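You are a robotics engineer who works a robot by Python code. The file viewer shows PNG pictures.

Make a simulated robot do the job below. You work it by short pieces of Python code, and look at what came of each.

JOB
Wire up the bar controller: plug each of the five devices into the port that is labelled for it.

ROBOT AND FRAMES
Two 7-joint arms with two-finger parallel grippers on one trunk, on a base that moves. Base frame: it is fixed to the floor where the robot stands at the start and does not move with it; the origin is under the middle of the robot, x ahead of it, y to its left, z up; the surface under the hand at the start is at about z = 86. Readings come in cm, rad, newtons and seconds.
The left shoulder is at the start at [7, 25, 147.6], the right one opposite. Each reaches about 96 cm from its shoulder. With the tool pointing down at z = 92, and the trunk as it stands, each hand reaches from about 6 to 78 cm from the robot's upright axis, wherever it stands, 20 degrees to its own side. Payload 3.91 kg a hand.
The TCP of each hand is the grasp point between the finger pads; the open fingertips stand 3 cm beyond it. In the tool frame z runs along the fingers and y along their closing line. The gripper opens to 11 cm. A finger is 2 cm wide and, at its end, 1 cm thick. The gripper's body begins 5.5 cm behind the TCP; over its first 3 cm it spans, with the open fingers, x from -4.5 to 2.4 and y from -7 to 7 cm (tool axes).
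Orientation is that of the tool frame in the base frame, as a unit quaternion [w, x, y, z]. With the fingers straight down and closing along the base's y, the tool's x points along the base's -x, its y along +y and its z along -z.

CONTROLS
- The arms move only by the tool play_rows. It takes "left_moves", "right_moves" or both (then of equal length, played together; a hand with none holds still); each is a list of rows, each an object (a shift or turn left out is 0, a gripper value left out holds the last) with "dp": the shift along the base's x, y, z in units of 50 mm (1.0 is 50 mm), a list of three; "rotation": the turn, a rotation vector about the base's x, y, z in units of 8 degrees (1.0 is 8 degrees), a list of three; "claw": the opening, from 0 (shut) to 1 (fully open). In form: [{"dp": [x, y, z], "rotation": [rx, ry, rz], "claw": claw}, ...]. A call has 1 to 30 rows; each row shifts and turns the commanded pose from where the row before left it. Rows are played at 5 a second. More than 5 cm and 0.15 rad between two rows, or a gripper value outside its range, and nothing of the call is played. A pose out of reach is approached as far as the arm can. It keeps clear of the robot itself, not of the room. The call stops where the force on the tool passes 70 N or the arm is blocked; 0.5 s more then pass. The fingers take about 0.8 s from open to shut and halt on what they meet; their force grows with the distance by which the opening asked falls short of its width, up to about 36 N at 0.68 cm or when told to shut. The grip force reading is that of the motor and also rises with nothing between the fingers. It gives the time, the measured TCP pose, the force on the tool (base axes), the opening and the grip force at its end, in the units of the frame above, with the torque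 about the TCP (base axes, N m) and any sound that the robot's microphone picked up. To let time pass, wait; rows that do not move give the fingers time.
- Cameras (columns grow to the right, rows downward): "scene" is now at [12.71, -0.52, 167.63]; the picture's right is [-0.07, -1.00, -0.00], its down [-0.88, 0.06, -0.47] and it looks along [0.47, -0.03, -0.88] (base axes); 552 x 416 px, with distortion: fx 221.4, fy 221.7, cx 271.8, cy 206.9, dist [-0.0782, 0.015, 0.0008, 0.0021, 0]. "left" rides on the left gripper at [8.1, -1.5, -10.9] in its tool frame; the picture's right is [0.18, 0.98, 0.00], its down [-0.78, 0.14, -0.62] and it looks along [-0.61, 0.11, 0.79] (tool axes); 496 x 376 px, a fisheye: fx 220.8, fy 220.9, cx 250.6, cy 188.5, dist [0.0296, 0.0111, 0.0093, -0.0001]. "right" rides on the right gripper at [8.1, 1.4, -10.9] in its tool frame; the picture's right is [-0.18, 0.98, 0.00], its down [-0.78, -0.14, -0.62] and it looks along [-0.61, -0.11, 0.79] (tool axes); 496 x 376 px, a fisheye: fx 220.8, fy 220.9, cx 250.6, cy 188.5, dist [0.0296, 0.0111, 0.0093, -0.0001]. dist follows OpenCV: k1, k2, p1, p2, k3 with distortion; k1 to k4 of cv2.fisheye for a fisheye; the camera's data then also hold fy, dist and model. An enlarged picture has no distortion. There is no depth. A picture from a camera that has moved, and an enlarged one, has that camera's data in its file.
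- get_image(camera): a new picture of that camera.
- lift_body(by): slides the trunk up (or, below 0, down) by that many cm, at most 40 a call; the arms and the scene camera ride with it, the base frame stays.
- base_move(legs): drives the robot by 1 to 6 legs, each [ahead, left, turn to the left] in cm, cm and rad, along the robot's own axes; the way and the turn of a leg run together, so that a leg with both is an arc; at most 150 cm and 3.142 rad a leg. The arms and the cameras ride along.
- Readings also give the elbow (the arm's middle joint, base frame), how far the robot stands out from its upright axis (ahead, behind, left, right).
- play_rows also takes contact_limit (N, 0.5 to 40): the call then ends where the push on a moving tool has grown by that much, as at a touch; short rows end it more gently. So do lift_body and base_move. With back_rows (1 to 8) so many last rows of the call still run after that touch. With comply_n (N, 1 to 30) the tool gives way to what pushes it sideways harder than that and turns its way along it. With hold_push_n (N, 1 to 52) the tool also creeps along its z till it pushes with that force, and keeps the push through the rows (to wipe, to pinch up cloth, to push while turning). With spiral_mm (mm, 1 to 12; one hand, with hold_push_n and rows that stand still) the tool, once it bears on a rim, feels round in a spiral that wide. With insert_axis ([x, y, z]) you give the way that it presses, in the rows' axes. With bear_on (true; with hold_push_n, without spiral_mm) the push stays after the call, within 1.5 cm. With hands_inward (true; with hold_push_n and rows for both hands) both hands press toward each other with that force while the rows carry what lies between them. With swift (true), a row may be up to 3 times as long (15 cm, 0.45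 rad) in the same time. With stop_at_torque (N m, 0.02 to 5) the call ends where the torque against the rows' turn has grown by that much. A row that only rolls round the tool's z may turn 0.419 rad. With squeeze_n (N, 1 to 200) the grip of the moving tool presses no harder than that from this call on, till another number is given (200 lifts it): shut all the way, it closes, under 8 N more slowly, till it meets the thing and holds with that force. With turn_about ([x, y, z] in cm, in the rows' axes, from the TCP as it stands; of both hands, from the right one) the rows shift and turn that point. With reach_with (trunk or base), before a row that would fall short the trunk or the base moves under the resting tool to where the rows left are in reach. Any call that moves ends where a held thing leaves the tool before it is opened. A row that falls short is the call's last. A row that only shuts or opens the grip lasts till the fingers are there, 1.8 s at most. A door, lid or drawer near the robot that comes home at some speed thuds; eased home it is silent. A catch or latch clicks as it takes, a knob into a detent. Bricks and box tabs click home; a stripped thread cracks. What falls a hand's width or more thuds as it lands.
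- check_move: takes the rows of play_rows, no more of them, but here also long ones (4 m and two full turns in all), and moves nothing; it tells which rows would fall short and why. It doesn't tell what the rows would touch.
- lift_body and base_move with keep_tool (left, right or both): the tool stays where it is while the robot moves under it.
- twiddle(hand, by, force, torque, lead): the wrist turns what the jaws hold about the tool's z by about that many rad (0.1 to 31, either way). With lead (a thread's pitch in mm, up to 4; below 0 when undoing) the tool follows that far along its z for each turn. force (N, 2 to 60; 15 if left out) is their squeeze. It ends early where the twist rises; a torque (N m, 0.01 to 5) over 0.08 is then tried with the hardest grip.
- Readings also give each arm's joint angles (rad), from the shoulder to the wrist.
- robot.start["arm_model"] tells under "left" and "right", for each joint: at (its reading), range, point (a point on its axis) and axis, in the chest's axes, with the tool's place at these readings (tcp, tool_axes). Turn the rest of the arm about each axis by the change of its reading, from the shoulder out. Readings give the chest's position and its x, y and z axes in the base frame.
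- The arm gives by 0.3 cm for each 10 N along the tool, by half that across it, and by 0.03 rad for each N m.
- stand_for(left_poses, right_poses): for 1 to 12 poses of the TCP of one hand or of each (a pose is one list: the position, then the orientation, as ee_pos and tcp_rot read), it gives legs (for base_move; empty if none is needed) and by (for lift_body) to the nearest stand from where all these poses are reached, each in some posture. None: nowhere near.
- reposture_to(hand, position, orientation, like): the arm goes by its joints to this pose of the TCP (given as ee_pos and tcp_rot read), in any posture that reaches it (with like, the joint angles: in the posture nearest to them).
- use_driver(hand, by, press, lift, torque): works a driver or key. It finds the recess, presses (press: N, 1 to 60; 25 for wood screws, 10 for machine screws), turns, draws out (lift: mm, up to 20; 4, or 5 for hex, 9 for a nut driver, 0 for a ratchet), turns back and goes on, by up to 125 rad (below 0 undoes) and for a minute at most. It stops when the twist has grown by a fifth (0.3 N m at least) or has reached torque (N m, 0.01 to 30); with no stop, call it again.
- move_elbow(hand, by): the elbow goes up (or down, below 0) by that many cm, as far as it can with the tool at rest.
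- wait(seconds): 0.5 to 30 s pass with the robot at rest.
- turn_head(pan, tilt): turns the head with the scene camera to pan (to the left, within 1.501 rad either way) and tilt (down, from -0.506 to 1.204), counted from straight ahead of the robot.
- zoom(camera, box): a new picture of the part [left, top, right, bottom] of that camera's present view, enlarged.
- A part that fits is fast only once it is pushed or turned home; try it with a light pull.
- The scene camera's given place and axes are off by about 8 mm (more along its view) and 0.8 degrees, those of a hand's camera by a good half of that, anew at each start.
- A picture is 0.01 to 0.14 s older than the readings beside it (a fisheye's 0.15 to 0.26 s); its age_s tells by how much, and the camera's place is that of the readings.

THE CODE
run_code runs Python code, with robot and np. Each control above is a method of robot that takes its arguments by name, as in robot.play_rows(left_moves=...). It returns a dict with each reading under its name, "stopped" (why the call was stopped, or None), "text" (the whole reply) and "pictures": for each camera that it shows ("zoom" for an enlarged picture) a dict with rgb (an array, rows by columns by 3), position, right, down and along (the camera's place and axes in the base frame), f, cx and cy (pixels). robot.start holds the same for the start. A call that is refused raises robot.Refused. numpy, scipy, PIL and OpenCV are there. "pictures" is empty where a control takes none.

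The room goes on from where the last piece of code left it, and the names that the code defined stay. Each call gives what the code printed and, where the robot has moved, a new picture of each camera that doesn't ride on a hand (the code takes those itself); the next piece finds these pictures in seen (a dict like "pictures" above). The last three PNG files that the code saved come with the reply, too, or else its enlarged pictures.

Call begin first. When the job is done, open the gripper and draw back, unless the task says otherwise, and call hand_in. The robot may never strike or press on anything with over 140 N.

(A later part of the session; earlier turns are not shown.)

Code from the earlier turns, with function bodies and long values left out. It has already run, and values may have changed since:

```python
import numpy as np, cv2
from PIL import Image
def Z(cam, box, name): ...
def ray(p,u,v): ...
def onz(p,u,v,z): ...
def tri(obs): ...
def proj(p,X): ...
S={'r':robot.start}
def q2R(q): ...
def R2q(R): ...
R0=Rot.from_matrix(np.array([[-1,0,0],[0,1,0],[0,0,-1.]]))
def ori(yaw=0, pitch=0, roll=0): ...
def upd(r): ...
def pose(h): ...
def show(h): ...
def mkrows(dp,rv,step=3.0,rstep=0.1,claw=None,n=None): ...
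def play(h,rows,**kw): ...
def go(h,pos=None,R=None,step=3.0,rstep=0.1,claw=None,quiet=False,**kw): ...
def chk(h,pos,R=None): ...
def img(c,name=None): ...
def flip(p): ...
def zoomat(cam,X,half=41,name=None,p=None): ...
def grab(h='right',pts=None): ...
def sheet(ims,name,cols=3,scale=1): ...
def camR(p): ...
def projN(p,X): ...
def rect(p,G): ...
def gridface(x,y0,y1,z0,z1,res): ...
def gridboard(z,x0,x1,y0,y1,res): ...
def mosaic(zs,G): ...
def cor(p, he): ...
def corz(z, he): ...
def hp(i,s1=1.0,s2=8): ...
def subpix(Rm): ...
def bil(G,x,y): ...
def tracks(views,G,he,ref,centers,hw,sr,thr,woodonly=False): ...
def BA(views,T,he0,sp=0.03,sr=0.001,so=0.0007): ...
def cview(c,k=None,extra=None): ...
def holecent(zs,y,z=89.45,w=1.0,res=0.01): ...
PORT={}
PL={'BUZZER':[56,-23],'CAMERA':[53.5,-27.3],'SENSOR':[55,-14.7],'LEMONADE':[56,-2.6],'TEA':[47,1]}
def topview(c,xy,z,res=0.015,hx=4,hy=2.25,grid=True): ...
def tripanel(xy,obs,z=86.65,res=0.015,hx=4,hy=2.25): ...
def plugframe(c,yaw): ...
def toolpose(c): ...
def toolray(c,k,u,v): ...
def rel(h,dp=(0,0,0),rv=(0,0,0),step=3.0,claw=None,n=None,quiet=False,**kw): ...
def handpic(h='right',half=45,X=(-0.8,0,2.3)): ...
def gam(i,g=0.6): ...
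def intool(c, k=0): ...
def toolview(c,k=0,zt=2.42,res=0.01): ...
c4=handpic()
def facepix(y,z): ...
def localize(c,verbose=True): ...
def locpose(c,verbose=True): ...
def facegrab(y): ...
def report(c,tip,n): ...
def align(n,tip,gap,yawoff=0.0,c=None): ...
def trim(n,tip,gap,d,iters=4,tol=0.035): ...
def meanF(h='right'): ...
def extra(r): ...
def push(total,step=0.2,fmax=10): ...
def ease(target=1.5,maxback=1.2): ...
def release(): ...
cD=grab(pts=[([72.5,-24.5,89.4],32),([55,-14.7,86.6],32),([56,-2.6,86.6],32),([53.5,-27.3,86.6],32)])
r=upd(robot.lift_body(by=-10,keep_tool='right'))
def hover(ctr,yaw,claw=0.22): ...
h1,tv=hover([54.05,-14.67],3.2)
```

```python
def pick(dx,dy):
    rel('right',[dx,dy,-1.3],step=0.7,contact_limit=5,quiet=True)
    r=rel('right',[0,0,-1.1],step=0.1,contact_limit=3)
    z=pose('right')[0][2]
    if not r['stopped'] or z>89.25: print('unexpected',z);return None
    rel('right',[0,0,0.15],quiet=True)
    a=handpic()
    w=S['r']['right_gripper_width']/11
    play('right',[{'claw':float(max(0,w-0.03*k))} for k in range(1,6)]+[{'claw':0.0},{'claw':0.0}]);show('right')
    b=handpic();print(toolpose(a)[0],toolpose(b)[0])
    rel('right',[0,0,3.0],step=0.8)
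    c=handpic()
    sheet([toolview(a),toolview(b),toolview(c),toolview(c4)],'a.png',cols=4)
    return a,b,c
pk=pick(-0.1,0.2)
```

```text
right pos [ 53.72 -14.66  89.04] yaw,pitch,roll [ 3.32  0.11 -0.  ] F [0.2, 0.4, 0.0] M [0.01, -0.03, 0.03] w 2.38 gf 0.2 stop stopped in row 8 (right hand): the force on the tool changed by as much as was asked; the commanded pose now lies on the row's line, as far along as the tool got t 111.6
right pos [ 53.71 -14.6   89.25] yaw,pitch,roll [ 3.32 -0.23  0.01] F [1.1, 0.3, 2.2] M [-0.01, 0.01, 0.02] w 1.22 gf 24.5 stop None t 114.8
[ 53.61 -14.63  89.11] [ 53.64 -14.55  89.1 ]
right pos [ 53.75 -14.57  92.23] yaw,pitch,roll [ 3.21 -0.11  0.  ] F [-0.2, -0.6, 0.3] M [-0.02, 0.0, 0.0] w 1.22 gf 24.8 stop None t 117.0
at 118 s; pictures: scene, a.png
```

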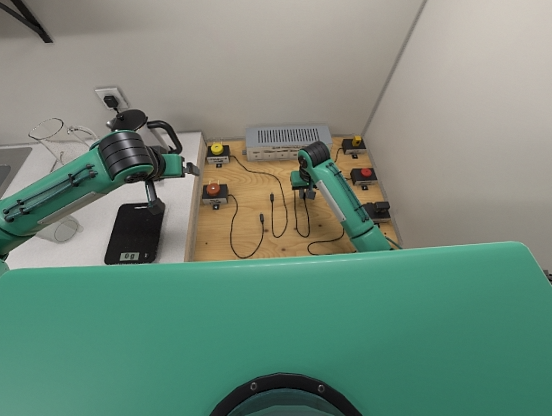

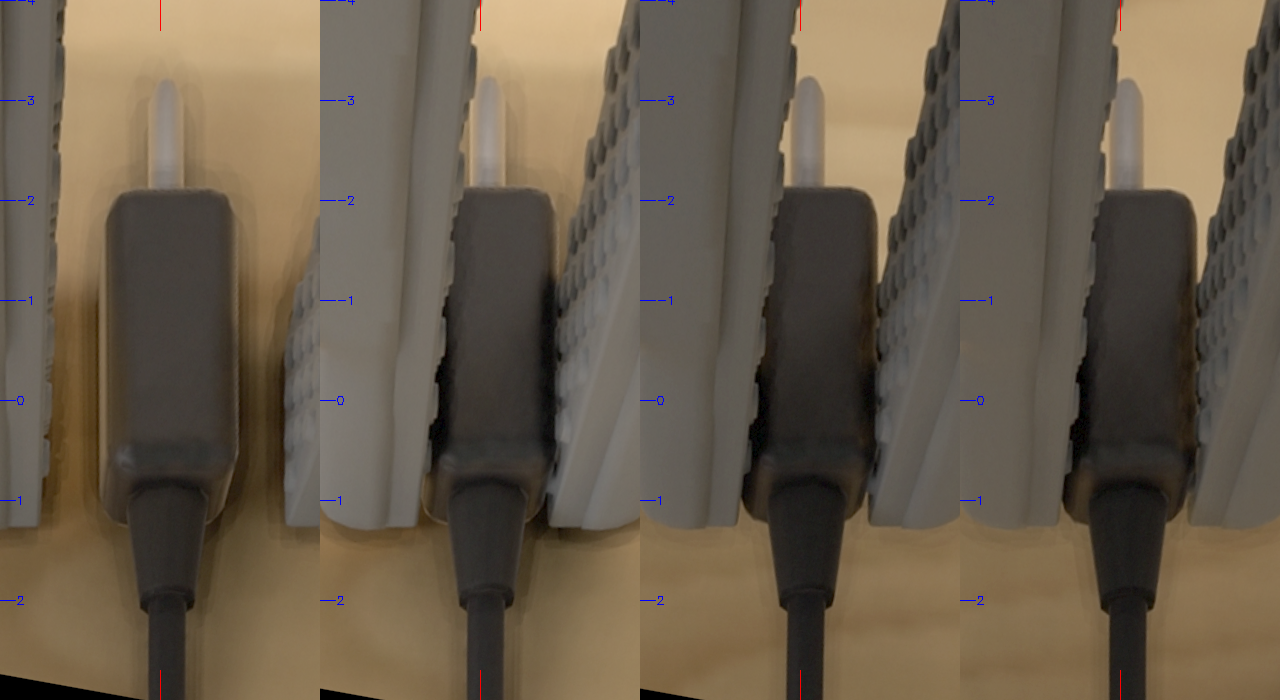

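```python
TIP=np.array([-3.17,-0.08,2.42])
rel('right',[0,0,0],claw=0.0,n=2)
go('right',[62,-10,92.5],ori(3),step=1.2,contact_limit=8)
go('right',[66.5,-3.2,92.2],ori(0),step=1.2,contact_limit=8)
go('right',[69.4,-2.82,91.85],ori(0),step=1.0,contact_limit=6)
s1=facegrab(PORT['SENSOR'][1]);d=report(s1,TIP,'SENSOR')
print(S['r']['right_elbow'],S['r']['right_joint angles'])
sheet([gam(s1['z'][0]['rgb']),toolview(s1)],'a.png',cols=2)
Z('scene',[195,115,395,265],'b.png');
```

```text
right pos [ 53.73 -14.56  92.19] yaw,pitch,roll [ 3.21 -0.23  0.01] F [0.1, 0.0, 0.4] M [-0.01, 0.01, -0.02] w 1.22 gf 24.6 stop None t 118.4
right pos [61.98 -9.96 92.48] yaw,pitch,roll [ 3.32  0.23 -0.12] F [-0.1, 0.3, -0.2] M [0.02, -0.01, 0.01] w 1.22 gf 24.3 stop None t 122.7
right pos [66.53 -3.39 92.18] yaw,pitch,roll [ 0.   -0.    0.11] F [0.6, -0.1, -0.6] M [0.01, -0.01, 0.03] w 1.22 gf 24.5 stop None t 127.2
right pos [69.4  -2.86 91.65] yaw,pitch,roll [ 0.   -0.11  0.11] F [-0.8, 0.6, 1.0] M [-0.01, 0.02, -0.01] w 1.22 gf 24.2 stop None t 128.7
feat 10 rms 0.35 corr [-0.02  0.01  0.05] [0.07 0.04 0.03]
tcp [69.35 -2.82 91.72] ypr [-0.12 -0.1   0.13] tip [72.51 -2.9  89.3 ] port-tip [1.389, 0.033, 0.107]
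[36.04, -19.44, 110.55] [0.766, -0.113, -0.513, 0.913, 0.276, -1.641, 0.476]
at 130 s; pictures: scene, a.png, b.png
```

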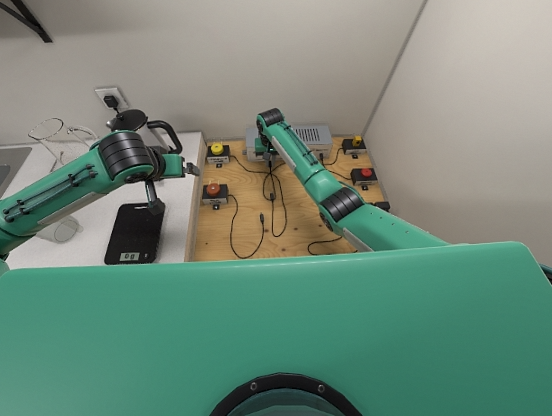

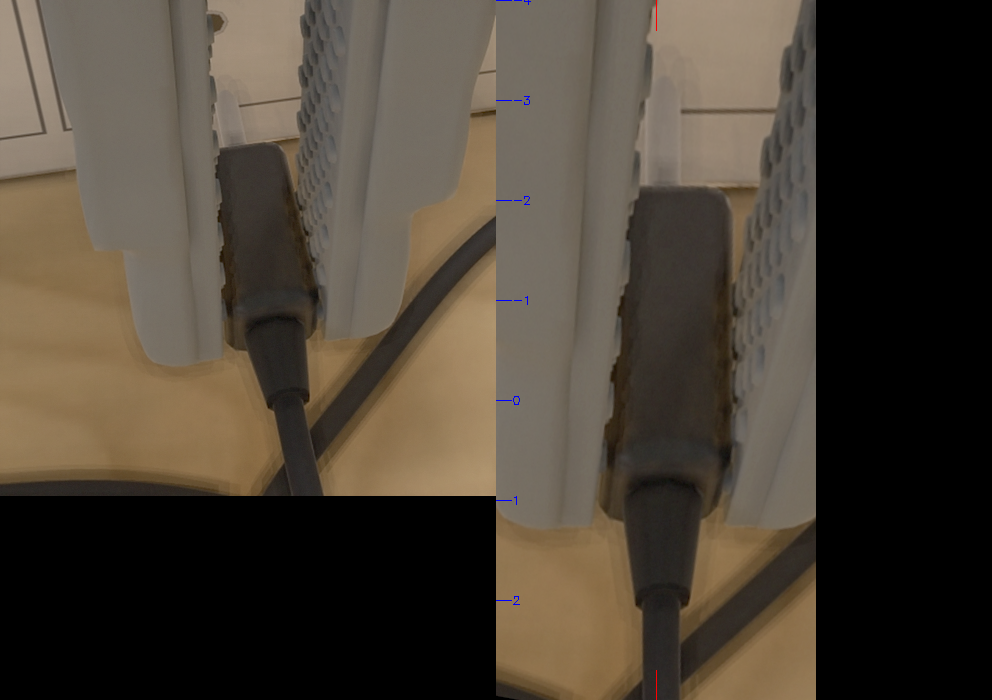

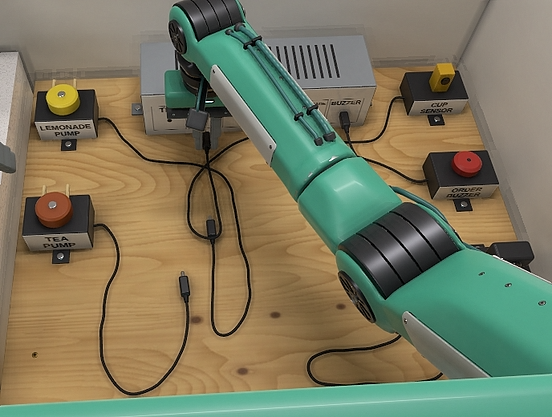

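```python
a=zoomat('scene',[59,-3,86.5],30,'a.png')
b=zoomat('right',[56,-3,86.5],70)
Image.fromarray(gam(b['rgb'])).save('b.png')
f=flip(img('right'));Image.fromarray(gam(f['rgb'])).resize((992,752)).save('c.png')
```

```text
at 130 s; pictures: a.png, b.png, c.png
```

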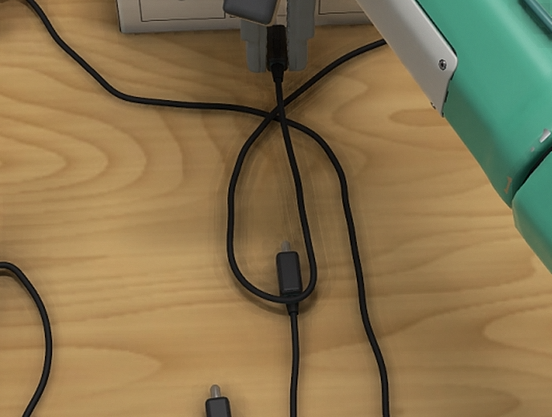

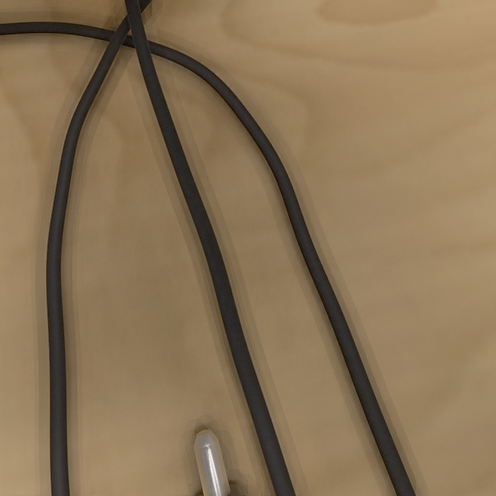

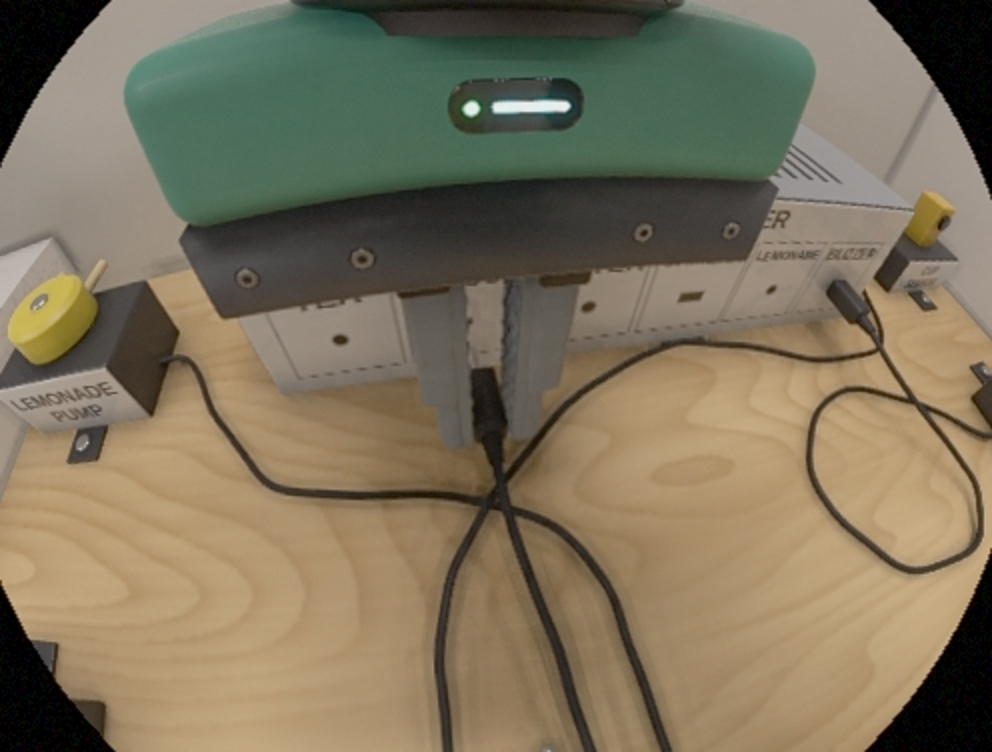

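```python
s2,d=trim('SENSOR',TIP,0.35,d,iters=1)
s3,d=trim('SENSOR',TIP,0.15,d)
sheet([gam(z['rgb']) for z in (s3 or s2)['z'][:2]],'b.png',cols=2)
```

```text
feat 20 rms 0.34 corr [-0.08 -0.01 -0.04] [-0.02 -0.02  0.06]
tcp [70.42 -2.73 91.83] ypr [-0.11 -0.1   0.14] tip [73.59 -2.81 89.4 ] port-tip [0.311, -0.057, 0.004]
right pos [70.29 -2.7  91.85] yaw,pitch,roll [ 0.   -0.    0.11] F [0.0, 0.2, 0.6] M [0.02, 0.0, -0.04] w 1.22 gf 24.0 stop None t 131.9
feat 20 rms 0.32 corr [-0.08  0.05  0.02] [-0.04  0.04  0.  ]
tcp [70.54 -2.73 91.8 ] ypr [-0.15 -0.07  0.13] tip [73.7  -2.81 89.38] port-tip [0.196, -0.057, 0.028]
feat 18 rms 0.31 corr [-0.07  0.03 -0.07] [0.11 0.03 0.01]
tcp [70.58 -2.83 91.86] ypr [-0.1  -0.06  0.17] tip [73.74 -2.91 89.44] port-tip [0.157, 0.04, -0.037]
feat 19 rms 0.3 corr [-0.08  0.02 -0.05] [0.11 0.03 0.  ]
tcp [70.59 -2.82 91.85] ypr [-0.12 -0.05  0.17] tip [73.76 -2.9  89.42] port-tip [0.142, 0.03, -0.019]
right pos [70.74 -2.97 91.99] yaw,pitch,roll [ 0.   -0.    0.11] F [0.2, -0.6, 0.2] M [0.0, 0.01, 0.0] w 1.22 gf 24.9 stop None t 136.3
at 136 s; pictures: scene, b.png
```

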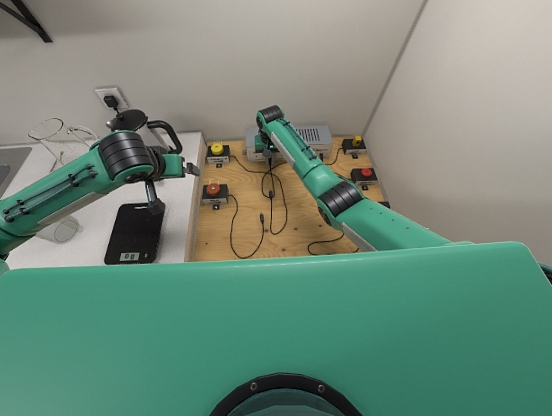

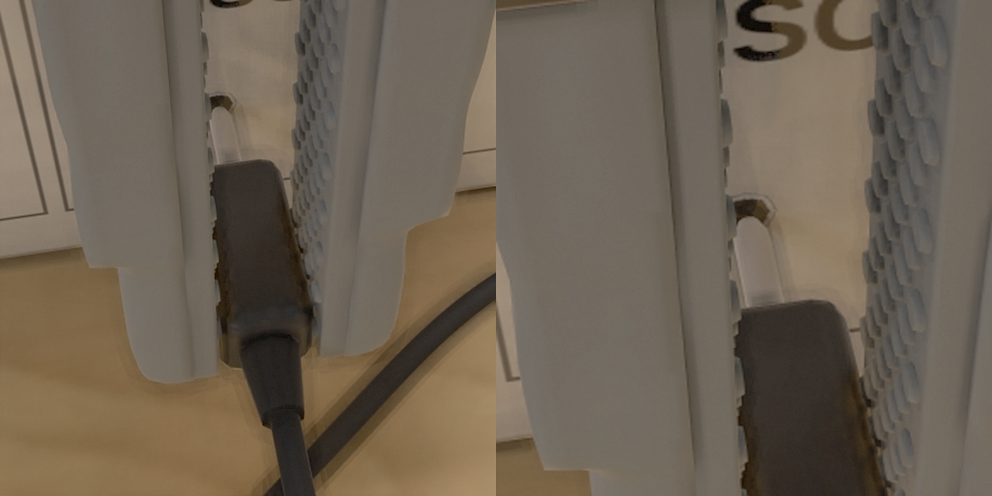

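```python
push(1.0,0.2,8)
s4=facegrab(PORT['SENSOR'][1]);d=report(s4,TIP,'SENSOR')
if d[0]<-0.5:
    push(1.2,0.15,17)
    s4=facegrab(PORT['SENSOR'][1]);d=report(s4,TIP,'SENSOR')
sheet([gam(z['rgb']) for z in s4['z'][:2]]+[toolview(s4)],'b.png',cols=3)
```

```text
0.2 [70.89, -2.82, 91.88] [ 0.  -0.2  0.4] [ 0.01  0.   -0.01] []
0.4 [71.07, -2.86, 92.0] [-2.4 -1.4  1.3] [-0.02  0.03 -0.04] []
0.6 [71.14, -2.94, 91.98] [-3.6 -2.   0.9] [-0.01  0.03 -0.03] []
0.8 [71.38, -2.73, 91.97] [-3.  -2.4  0.8] [-0.04  0.04 -0.07] []
1.0 [71.57, -2.84, 91.98] [-5.4 -1.3  1.3] [-0.05  0.1  -0.06] []
feat 22 rms 0.31 corr [-0.05  0.03  0.  ] [ 0.04 -0.05 -0.01]
tcp [71.48 -2.8  91.86] ypr [-0.21 -0.24  0.09] tip [74.64 -2.88 89.43] port-tip [-0.743, 0.014, -0.022]
0.15 [71.73, -2.8, 92.02] [-7.5 -3.4  2. ] [-0.08  0.16 -0.08] []
0.3 [71.59, -2.84, 91.98] [-10.3  -1.9   2.1] [ 0.03  0.2  -0.06] []
0.45 [71.72, -2.87, 91.99] [-11.9  -1.6   3.9] [-0.06  0.19 -0.07] []
0.6 [72.05, -2.78, 91.95] [-7.8 -3.3  3.7] [-0.11  0.17 -0.08] ['heard: snap']
0.75 [72.08, -2.78, 91.96] [-11.9  -3.7   3.3] [-0.11  0.16 -0.07] []
0.9 [72.09, -2.78, 91.96] [-15.8  -2.6   4.2] [-0.05  0.24 -0.06] []
1.05 [72.09, -2.78, 91.97] [-19.6  -3.9   3.9] [-0.07  0.25 -0.03] []
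feat 21 rms 0.35 corr [-0.03 -0.02  0.09] [-0.07 -0.03  0.07]
tcp [72.15 -2.79 91.88] ypr [-0.18 -0.89 -0.08] tip [75.28 -2.88 89.41] port-tip [-1.381, 0.008, -0.007]
at 153 s; pictures: scene, b.png
```

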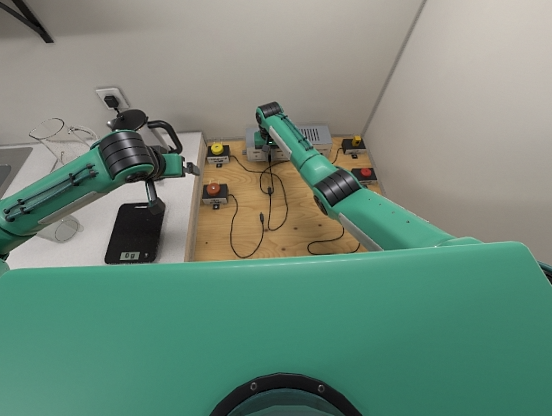

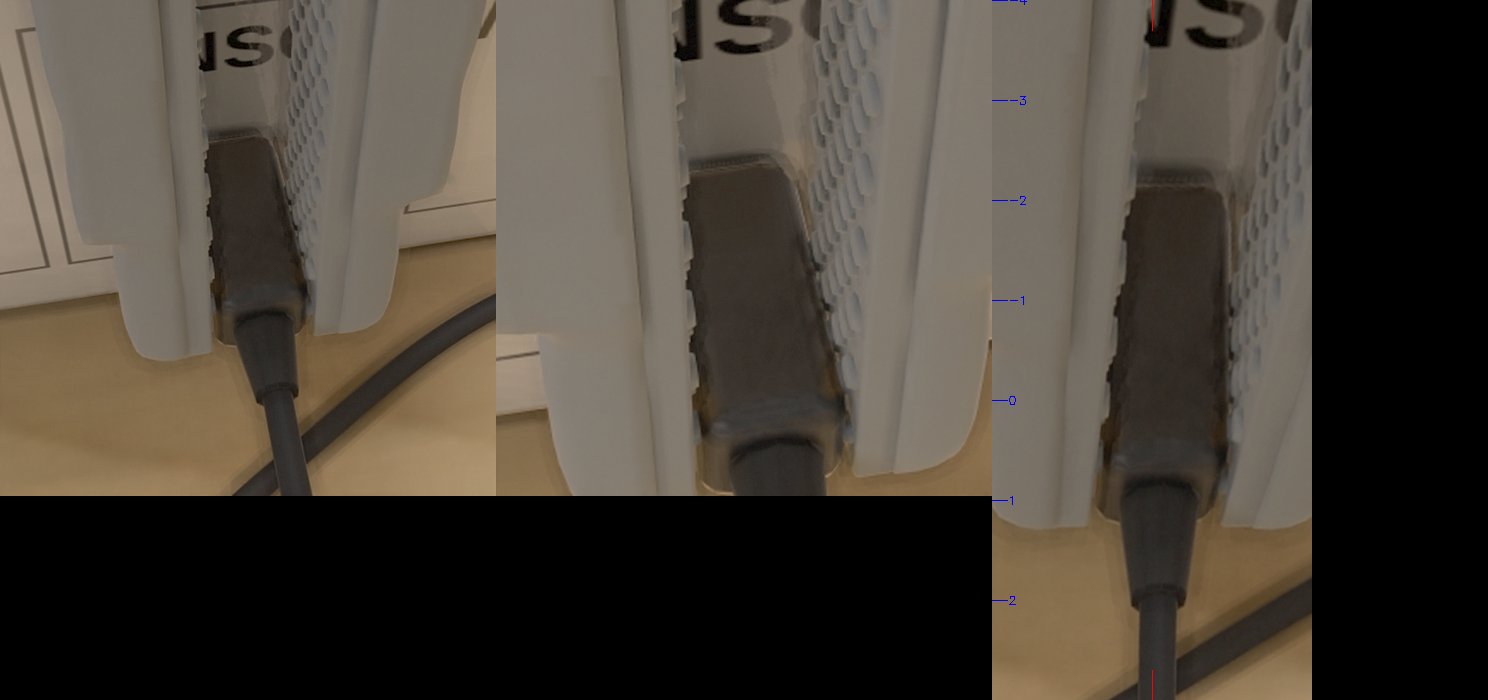

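```python
ease()
s5=facegrab(PORT['SENSOR'][1]);d=report(s5,TIP,'SENSOR')
release()
print(chk('right',[60,-4,95.5],ori(0,8)))
go('right',[60,-4,95.5],ori(0,8),step=2,contact_limit=8)
l0=grab(pts=[([56,-2.9,86.6],50)])
a=zoomat('scene',[57,-3,86.5],30)
sheet([gam(l0['z'][0]['rgb']),gam(flip(l0['full'])['rgb']),a['rgb']],'a.png',cols=3)
```

```text
0.25 [72.09, -2.78, 91.96] [-13.6  -3.4   3.7] [-0.08  0.21 -0.06] []
0.5 [72.07, -2.78, 91.95] [-6.8 -3.2  1.9] [-0.05  0.17 -0.06] []
0.68 [72.07, -2.78, 91.94] [-0.7 -3.1  0.1] [-0.08  0.04 -0.03] []
0.73 [72.06, -2.78, 91.93] [-1.1 -3.1  1.1] [-0.05  0.   -0.06] []
0.79 [72.05, -2.79, 91.93] [ 1.9 -1.6  0.1] [-0.03 -0.04 -0.03] []
feat 21 rms 0.39 corr [-0.05  0.06  0.05] [ 0.04 -0.06  0.03]
tcp [72.1  -2.8  91.84] ypr [-0.13  0.    0.11] tip [75.27 -2.88 89.42] port-tip [-1.374, 0.012, -0.019]
right pos [72.2  -2.65 91.95] yaw,pitch,roll [-0.23 -0.11 -0.11] F [-0.1, -0.6, 0.3] M [0.0, 0.0, 0.0] w 2.59 gf 0.0 stop None t 161.8
right pos [71.68 -2.86 95.18] yaw,pitch,roll [-0.23 -0.11 -0.11] F [0.1, -0.5, -0.3] M [0.01, 0.02, -0.04] w 2.59 gf 0.1 stop None t 163.5
every row is in reach
right pos [59.73 -3.92 95.54] yaw,pitch,roll [-0.24  7.91  0.13] F [-0.4, 0.3, 0.6] M [0.0, -0.02, 0.01] w 2.59 gf 0.1 stop None t 168.6
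at 170 s; pictures: scene, a.png
```

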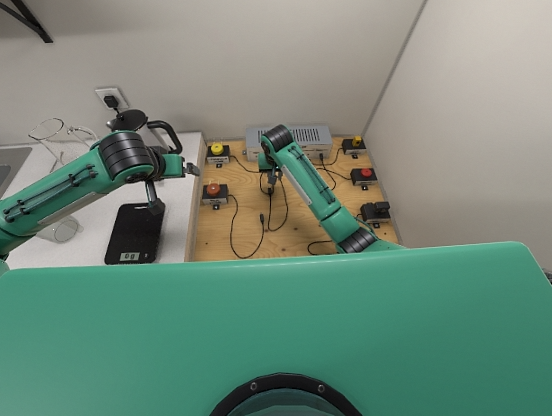

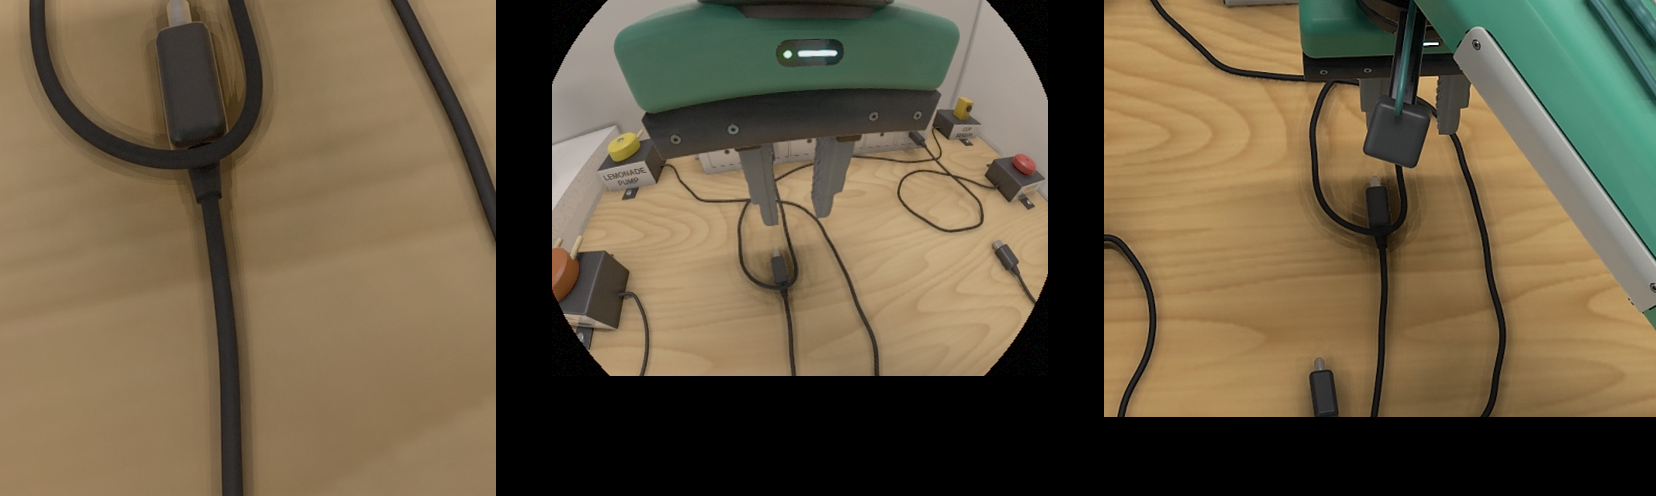

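```python
pts=[([58,-2.9,86.8],36),([60,-2,86.6],75)]
l1=grab(pts=pts)
go('right',[62,-12,95.5],ori(0,8),step=2,contact_limit=8)
l2=grab(pts=pts)
sheet([gam(z['rgb']) for z in l1['z']+l2['z']],'a.png',cols=2)
sheet([topview(c,[60,-2],86.75,res=0.03,hx=10,hy=7) for c in (l1,l2)],'b.png',cols=2)
```

```text
right pos [ 62.09 -12.06  95.37] yaw,pitch,roll [0.34 8.38 0.09] F [-1.2, 0.6, -0.1] M [0.0, -0.01, -0.01] w 2.59 gf 0.0 stop None t 174.5
at 176 s; pictures: scene, a.png, b.png
```

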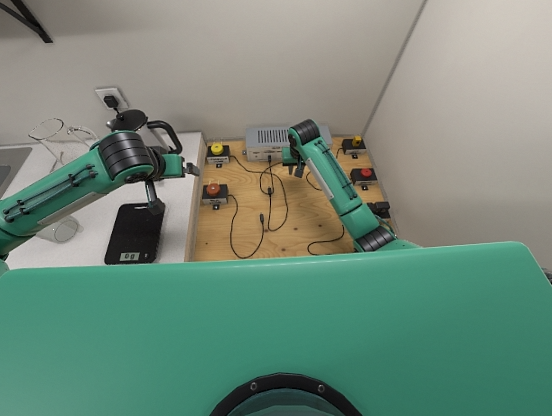

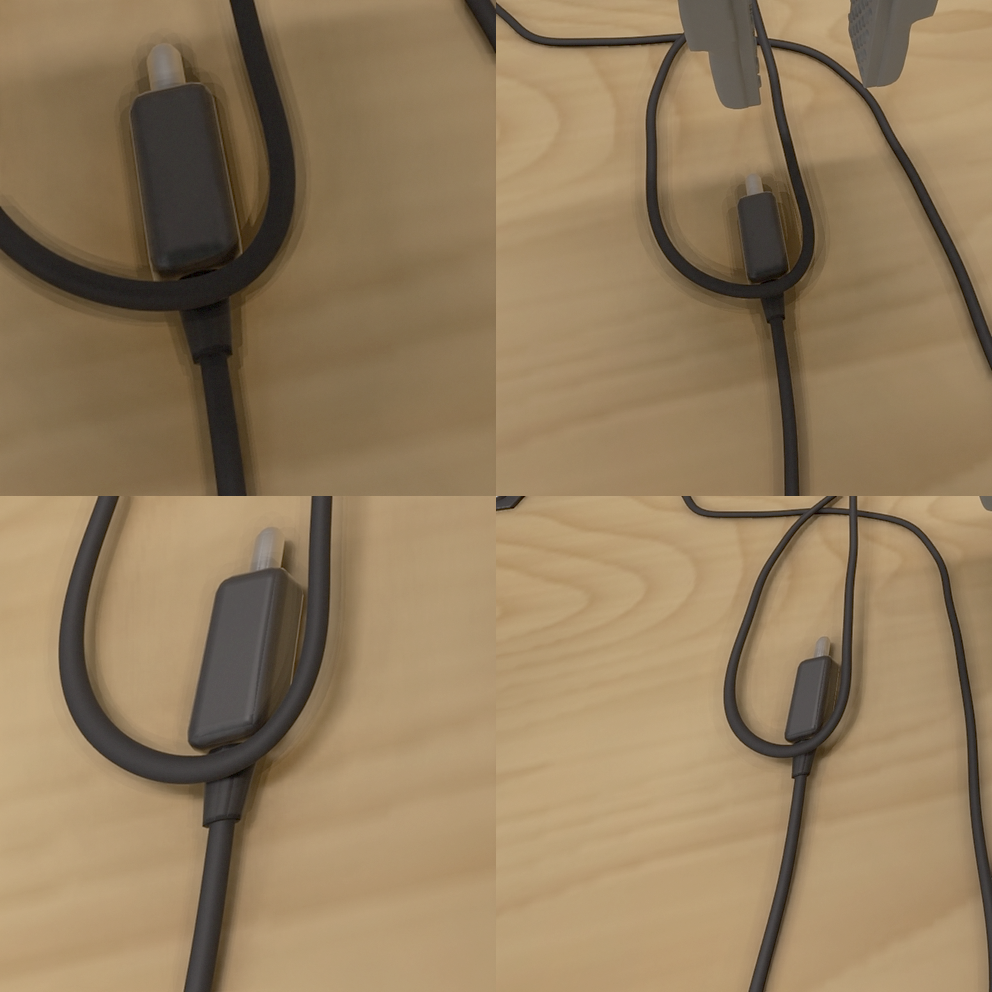

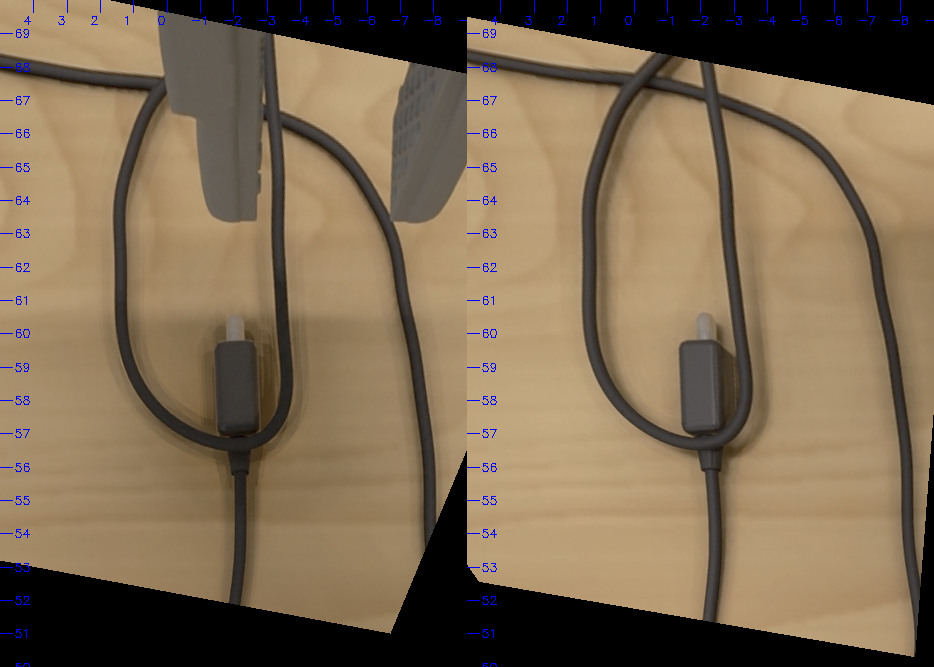

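```python
go('right',[60.5,1.3,94.5],ori(4,0),step=1.5,claw=0.17,contact_limit=8)
go('right',[60.5,1.3,91],ori(4,0),step=1.0,contact_limit=5)
m1=grab(pts=[([60.5,0.5,87],60)])
zt=(toolpose(m1)[0][2]+pose('right')[0][2])/2-86.75
sheet([gam(m1['z'][0]['rgb']),toolview(m1,0,zt)],'a.png',cols=2)
```

```text
right pos [60.49  1.34 94.52] yaw,pitch,roll [ 3.78  0.1  -0.35] F [-0.4, 0.3, 0.2] M [0.03, 0.0, 0.0] w 1.89 gf 0.0 stop None t 181.3
right pos [60.61  1.21 90.96] yaw,pitch,roll [ 3.79 -0.56  0.36] F [-0.8, 0.1, 0.7] M [0.02, 0.01, -0.04] w 1.89 gf 0.0 stop None t 183.1
at 184 s; pictures: scene, a.png
```

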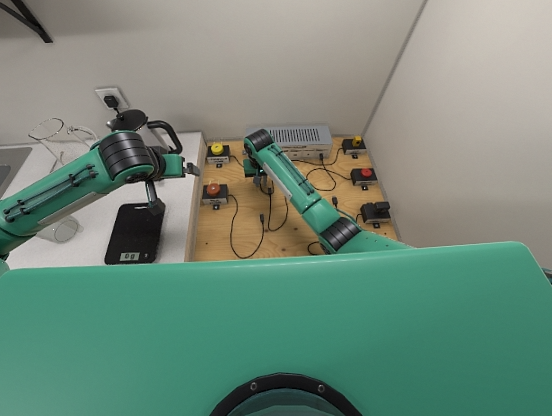

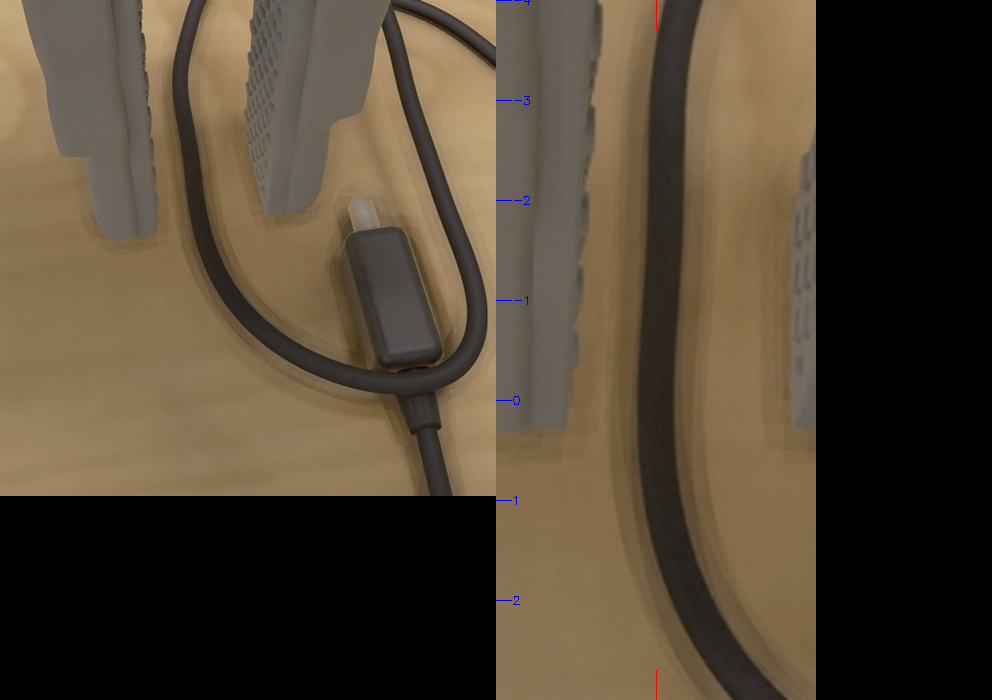

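```python
rel('right',[0,0,-1.75],step=0.5,contact_limit=4)
play('right',[{'claw':0.0}]*6,squeeze_n=8);show('right')
rel('right',[0,0,2.5],step=0.5,contact_limit=3)
m2=grab(pts=[([60,-1,88],65)])
a=zoomat('scene',[60,-1,86.5],30)
sheet([gam(m2['z'][0]['rgb']),a['rgb']],'a.png',cols=2)
```

```text
right pos [60.47  1.26 89.08] yaw,pitch,roll [ 3.79 -0.56  0.36] F [0.0, 1.3, 0.1] M [0.03, -0.03, 0.02] w 1.89 gf 0.0 stop None t 185.3
right pos [60.51  1.27 89.1 ] yaw,pitch,roll [ 3.9  -0.34  0.24] F [-0.1, 0.3, -0.1] M [0.02, -0.01, -0.01] w 0.34 gf 10.0 stop None t 187.5
right pos [60.52  1.26 91.73] yaw,pitch,roll [ 3.9  -0.34  0.24] F [-0.8, -0.7, 0.6] M [0.01, 0.01, 0.01] w 0.34 gf 10.1 stop None t 188.9
at 190 s; pictures: scene, a.png
```

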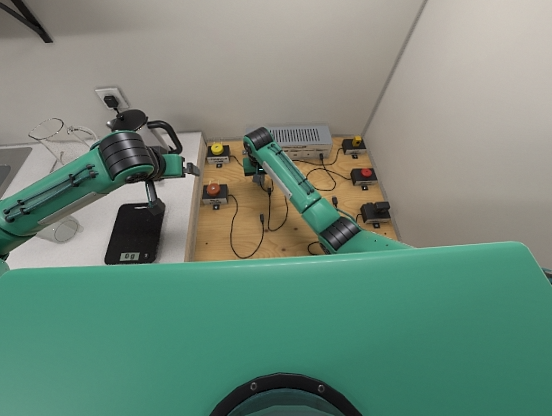

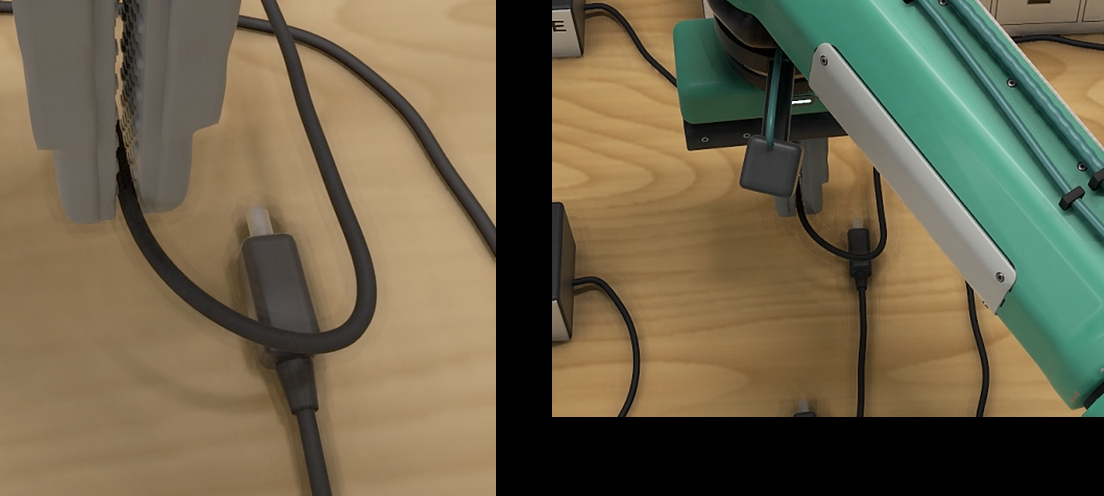

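```python
print(chk('right',[63.3,6.3,91.7],ori(-25)))
go('right',[63.3,6.3,91.7],ori(-25),step=0.5,rstep=0.04,contact_limit=2.5)
m3=grab(pts=[([61,1,87],85)])
sheet([gam(m3['z'][0]['rgb']),gam(flip(m3['full'])['rgb'])],'a.png',cols=2)
```

```text
every row is in reach
right pos [63.34  6.39 91.6 ] yaw,pitch,roll [-24.82  -0.11  -0.02] F [0.0, 0.3, 0.7] M [-0.03, 0.03, 0.02] w 0.34 gf 10.2 stop None t 193.0
at 194 s; pictures: scene, a.png
```

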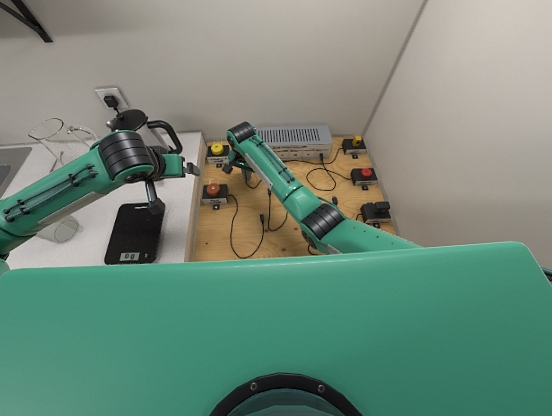

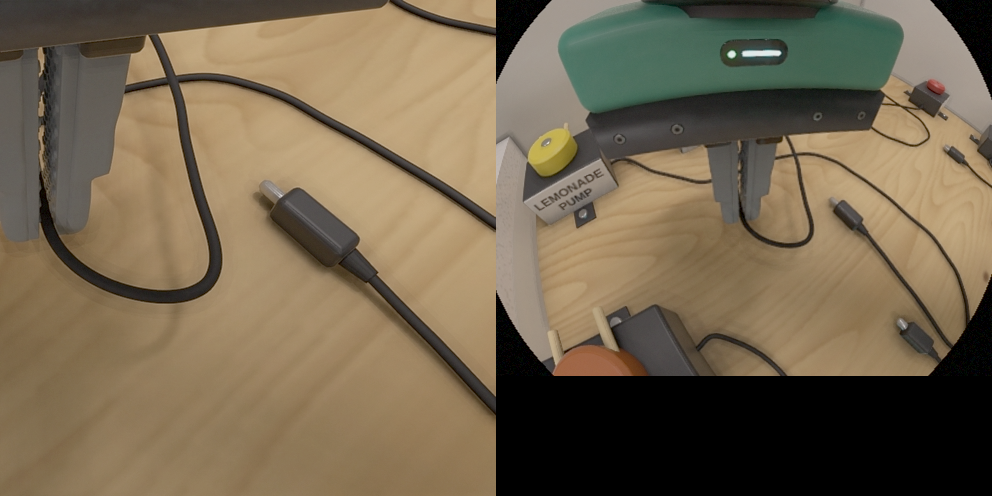

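```python
rel('right',[0,0,-2.3],step=0.5,contact_limit=3)
play('right',[{'claw':0.06},{'claw':0.1},{'claw':0.15},{'claw':0.15}],squeeze_n=200);show('right')
rel('right',[0,0,4.5],step=0.8,contact_limit=4)
go('right',[60,-4,95.5],ori(0,8),step=1.5,contact_limit=8)
l3=grab(pts=[([58,-2.1,86.8],36),([61,0,86.6],85)])
sheet([gam(l3['z'][1]['rgb']),topview(l3,[58,-2],86.75),topview(l3,[61,0],86.75,res=0.03,hx=9,hy=8)],'a.png',cols=3)
```

```text
right pos [63.42  6.45 89.4 ] yaw,pitch,roll [-24.71  -0.14   0.09] F [-0.4, 0.2, 0.4] M [0.0, -0.02, 0.02] w 0.34 gf 10.3 stop None t 195.4
right pos [63.38  6.43 89.43] yaw,pitch,roll [-24.71   0.11   0.02] F [-0.5, 0.1, -0.4] M [0.05, -0.03, 0.0] w 1.64 gf 0.1 stop None t 196.6
right pos [63.31  6.31 94.02] yaw,pitch,roll [-24.71   0.09   0.14] F [0.0, 0.8, -0.9] M [0.0, 0.01, -0.04] w 1.64 gf 0.1 stop None t 198.9
right pos [59.89 -3.98 95.47] yaw,pitch,roll [-0.34  7.91 -0.09] F [-0.2, -0.4, -0.6] M [0.02, -0.01, 0.0] w 1.64 gf 0.0 stop None t 203.7
at 205 s; pictures: scene, a.png
```

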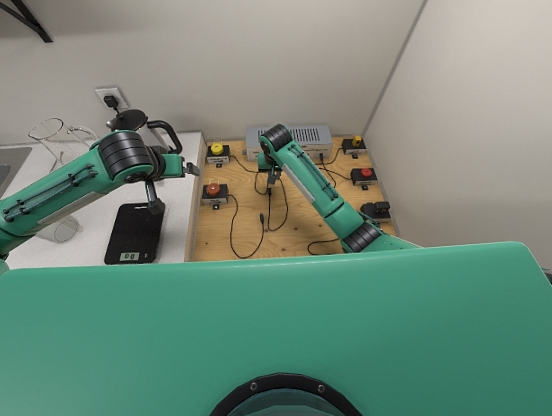

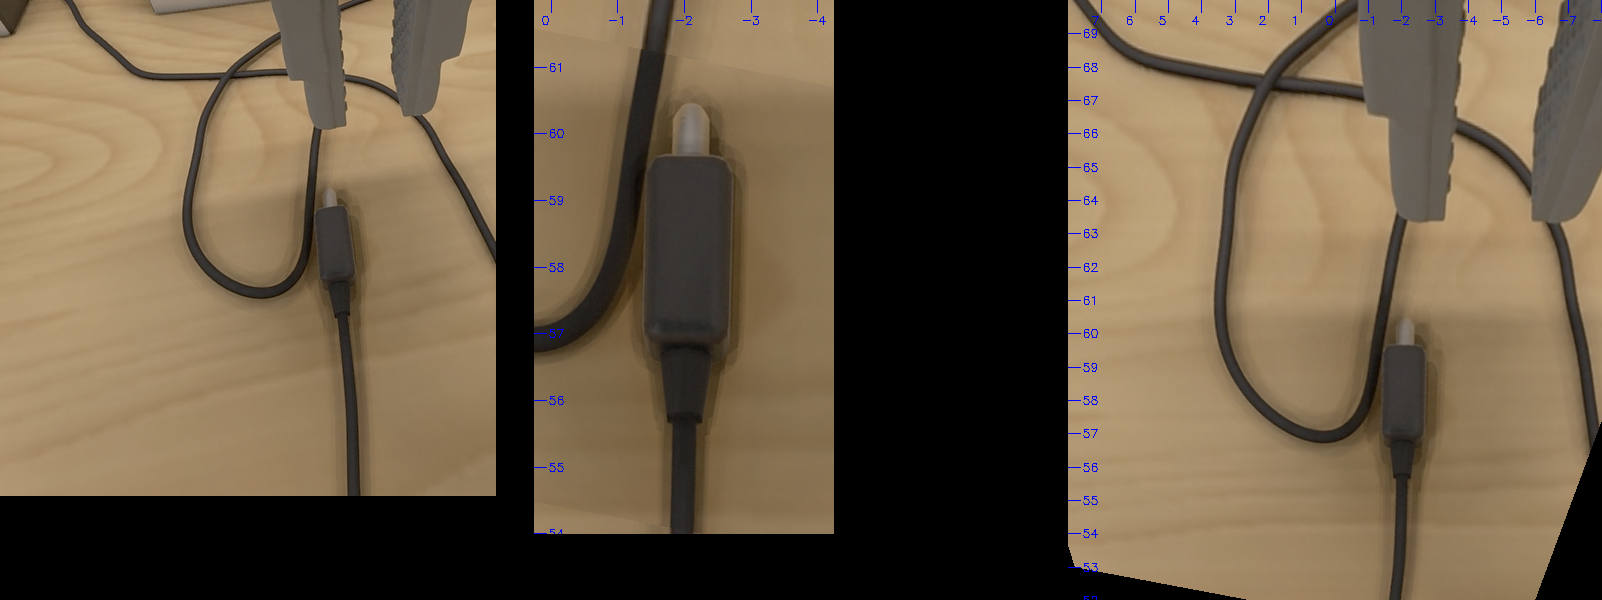

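```python
go('right',[54.2,-1.95,93],ori(-1,0),step=1.5,claw=0.15,contact_limit=8)
go('right',[54.2,-1.95,90.8],ori(-1,0),step=1.0,contact_limit=5)
m4=grab(pts=[([56,-2,87],55)])
zt=(toolpose(m4)[0][2]+pose('right')[0][2])/2-86.7
sheet([gam(m4['z'][0]['rgb']),toolview(m4,0,zt)],'a.png',cols=2)
```

```text
right pos [54.36 -1.98 92.91] yaw,pitch,roll [-0.8   0.23  0.  ] F [-0.4, -0.2, -0.7] M [0.0, -0.02, -0.02] w 1.64 gf 0.1 stop None t 207.7
right pos [54.19 -2.1  90.92] yaw,pitch,roll [-0.92  0.23 -0.11] F [0.5, 0.0, -0.3] M [-0.03, 0.02, 0.04] w 1.64 gf 0.0 stop None t 209.0
at 210 s; pictures: scene, a.png
```

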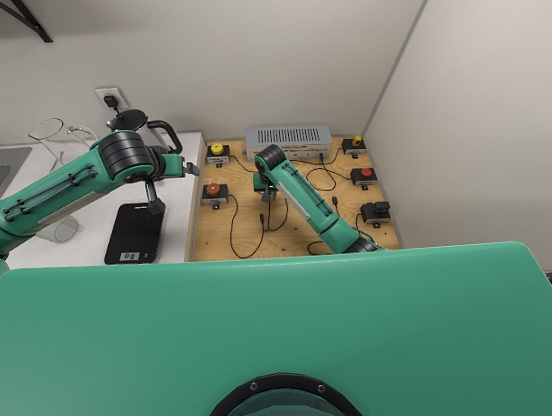

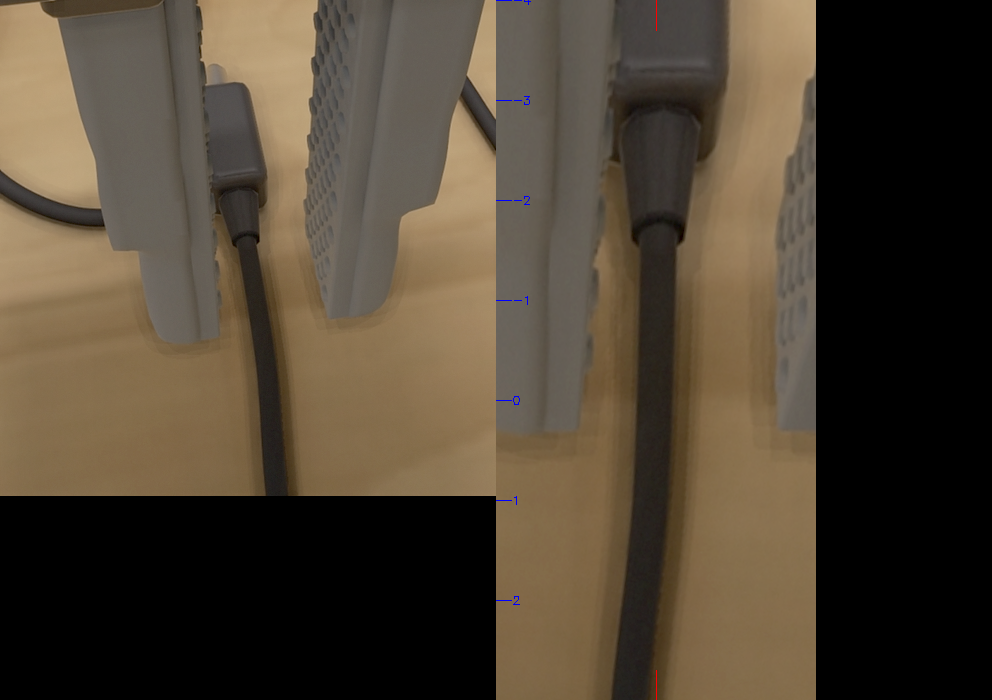

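```python
rel('right',[0.1,0,-1.72],step=0.5,contact_limit=4)
play('right',[{'claw':0.0}]*6,squeeze_n=8);show('right')
rel('right',[-4.5,-1.3,0],step=0.4,contact_limit=3)
m5=grab(pts=[([53,-3,87],65)])
play('right',[{'claw':0.06},{'claw':0.1},{'claw':0.15},{'claw':0.15}],squeeze_n=200);show('right')
rel('right',[0,0,3.5],step=0.8,contact_limit=4)
go('right',[57,-3,95],ori(0,4),step=1.5,contact_limit=8)
l4=grab(pts=[([53.7,-3.4,86.8],36),([47,1,86.8],36),([54,-2,86.6],85)])
sheet([gam(m5['z'][0]['rgb']),topview(l4,[54,-3.4],86.75),topview(l4,[47,1],86.75),topview(l4,[54,-2],86.75,res=0.035,hx=9,hy=8)],'a.png',cols=4)
```

```text
right pos [54.24 -1.93 89.1 ] yaw,pitch,roll [-0.92  0.23 -0.11] F [-0.2, -1.0, -0.4] M [0.0, 0.01, 0.0] w 1.64 gf 0.0 stop None t 211.2
right pos [54.27 -1.96 89.14] yaw,pitch,roll [-0.8  -0.11 -0.  ] F [0.4, 0.9, 0.6] M [0.0, -0.02, 0.0] w 0.3 gf 9.7 stop None t 213.1
right pos [49.73 -3.3  89.3 ] yaw,pitch,roll [-0.8  -0.11 -0.  ] F [0.1, -0.2, -0.3] M [0.02, -0.02, 0.0] w 0.3 gf 8.8 stop None t 215.9
right pos [49.72 -3.3  89.25] yaw,pitch,roll [-0.69 -0.23 -0.12] F [-0.1, 0.3, 0.1] M [0.03, 0.01, 0.01] w 1.71 gf 0.2 stop None t 217.9
right pos [49.7  -3.41 92.72] yaw,pitch,roll [-0.69 -0.23 -0.12] F [-0.3, 0.4, 0.1] M [0.03, 0.03, 0.04] w 1.71 gf 0.1 stop None t 219.7
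right pos [56.94 -3.08 94.84] yaw,pitch,roll [-0.48  4.01  0.48] F [0.1, 0.4, 0.5] M [0.0, -0.03, -0.03] w 1.71 gf 0.1 stop None t 223.3
at 224 s; pictures: scene, a.png
```

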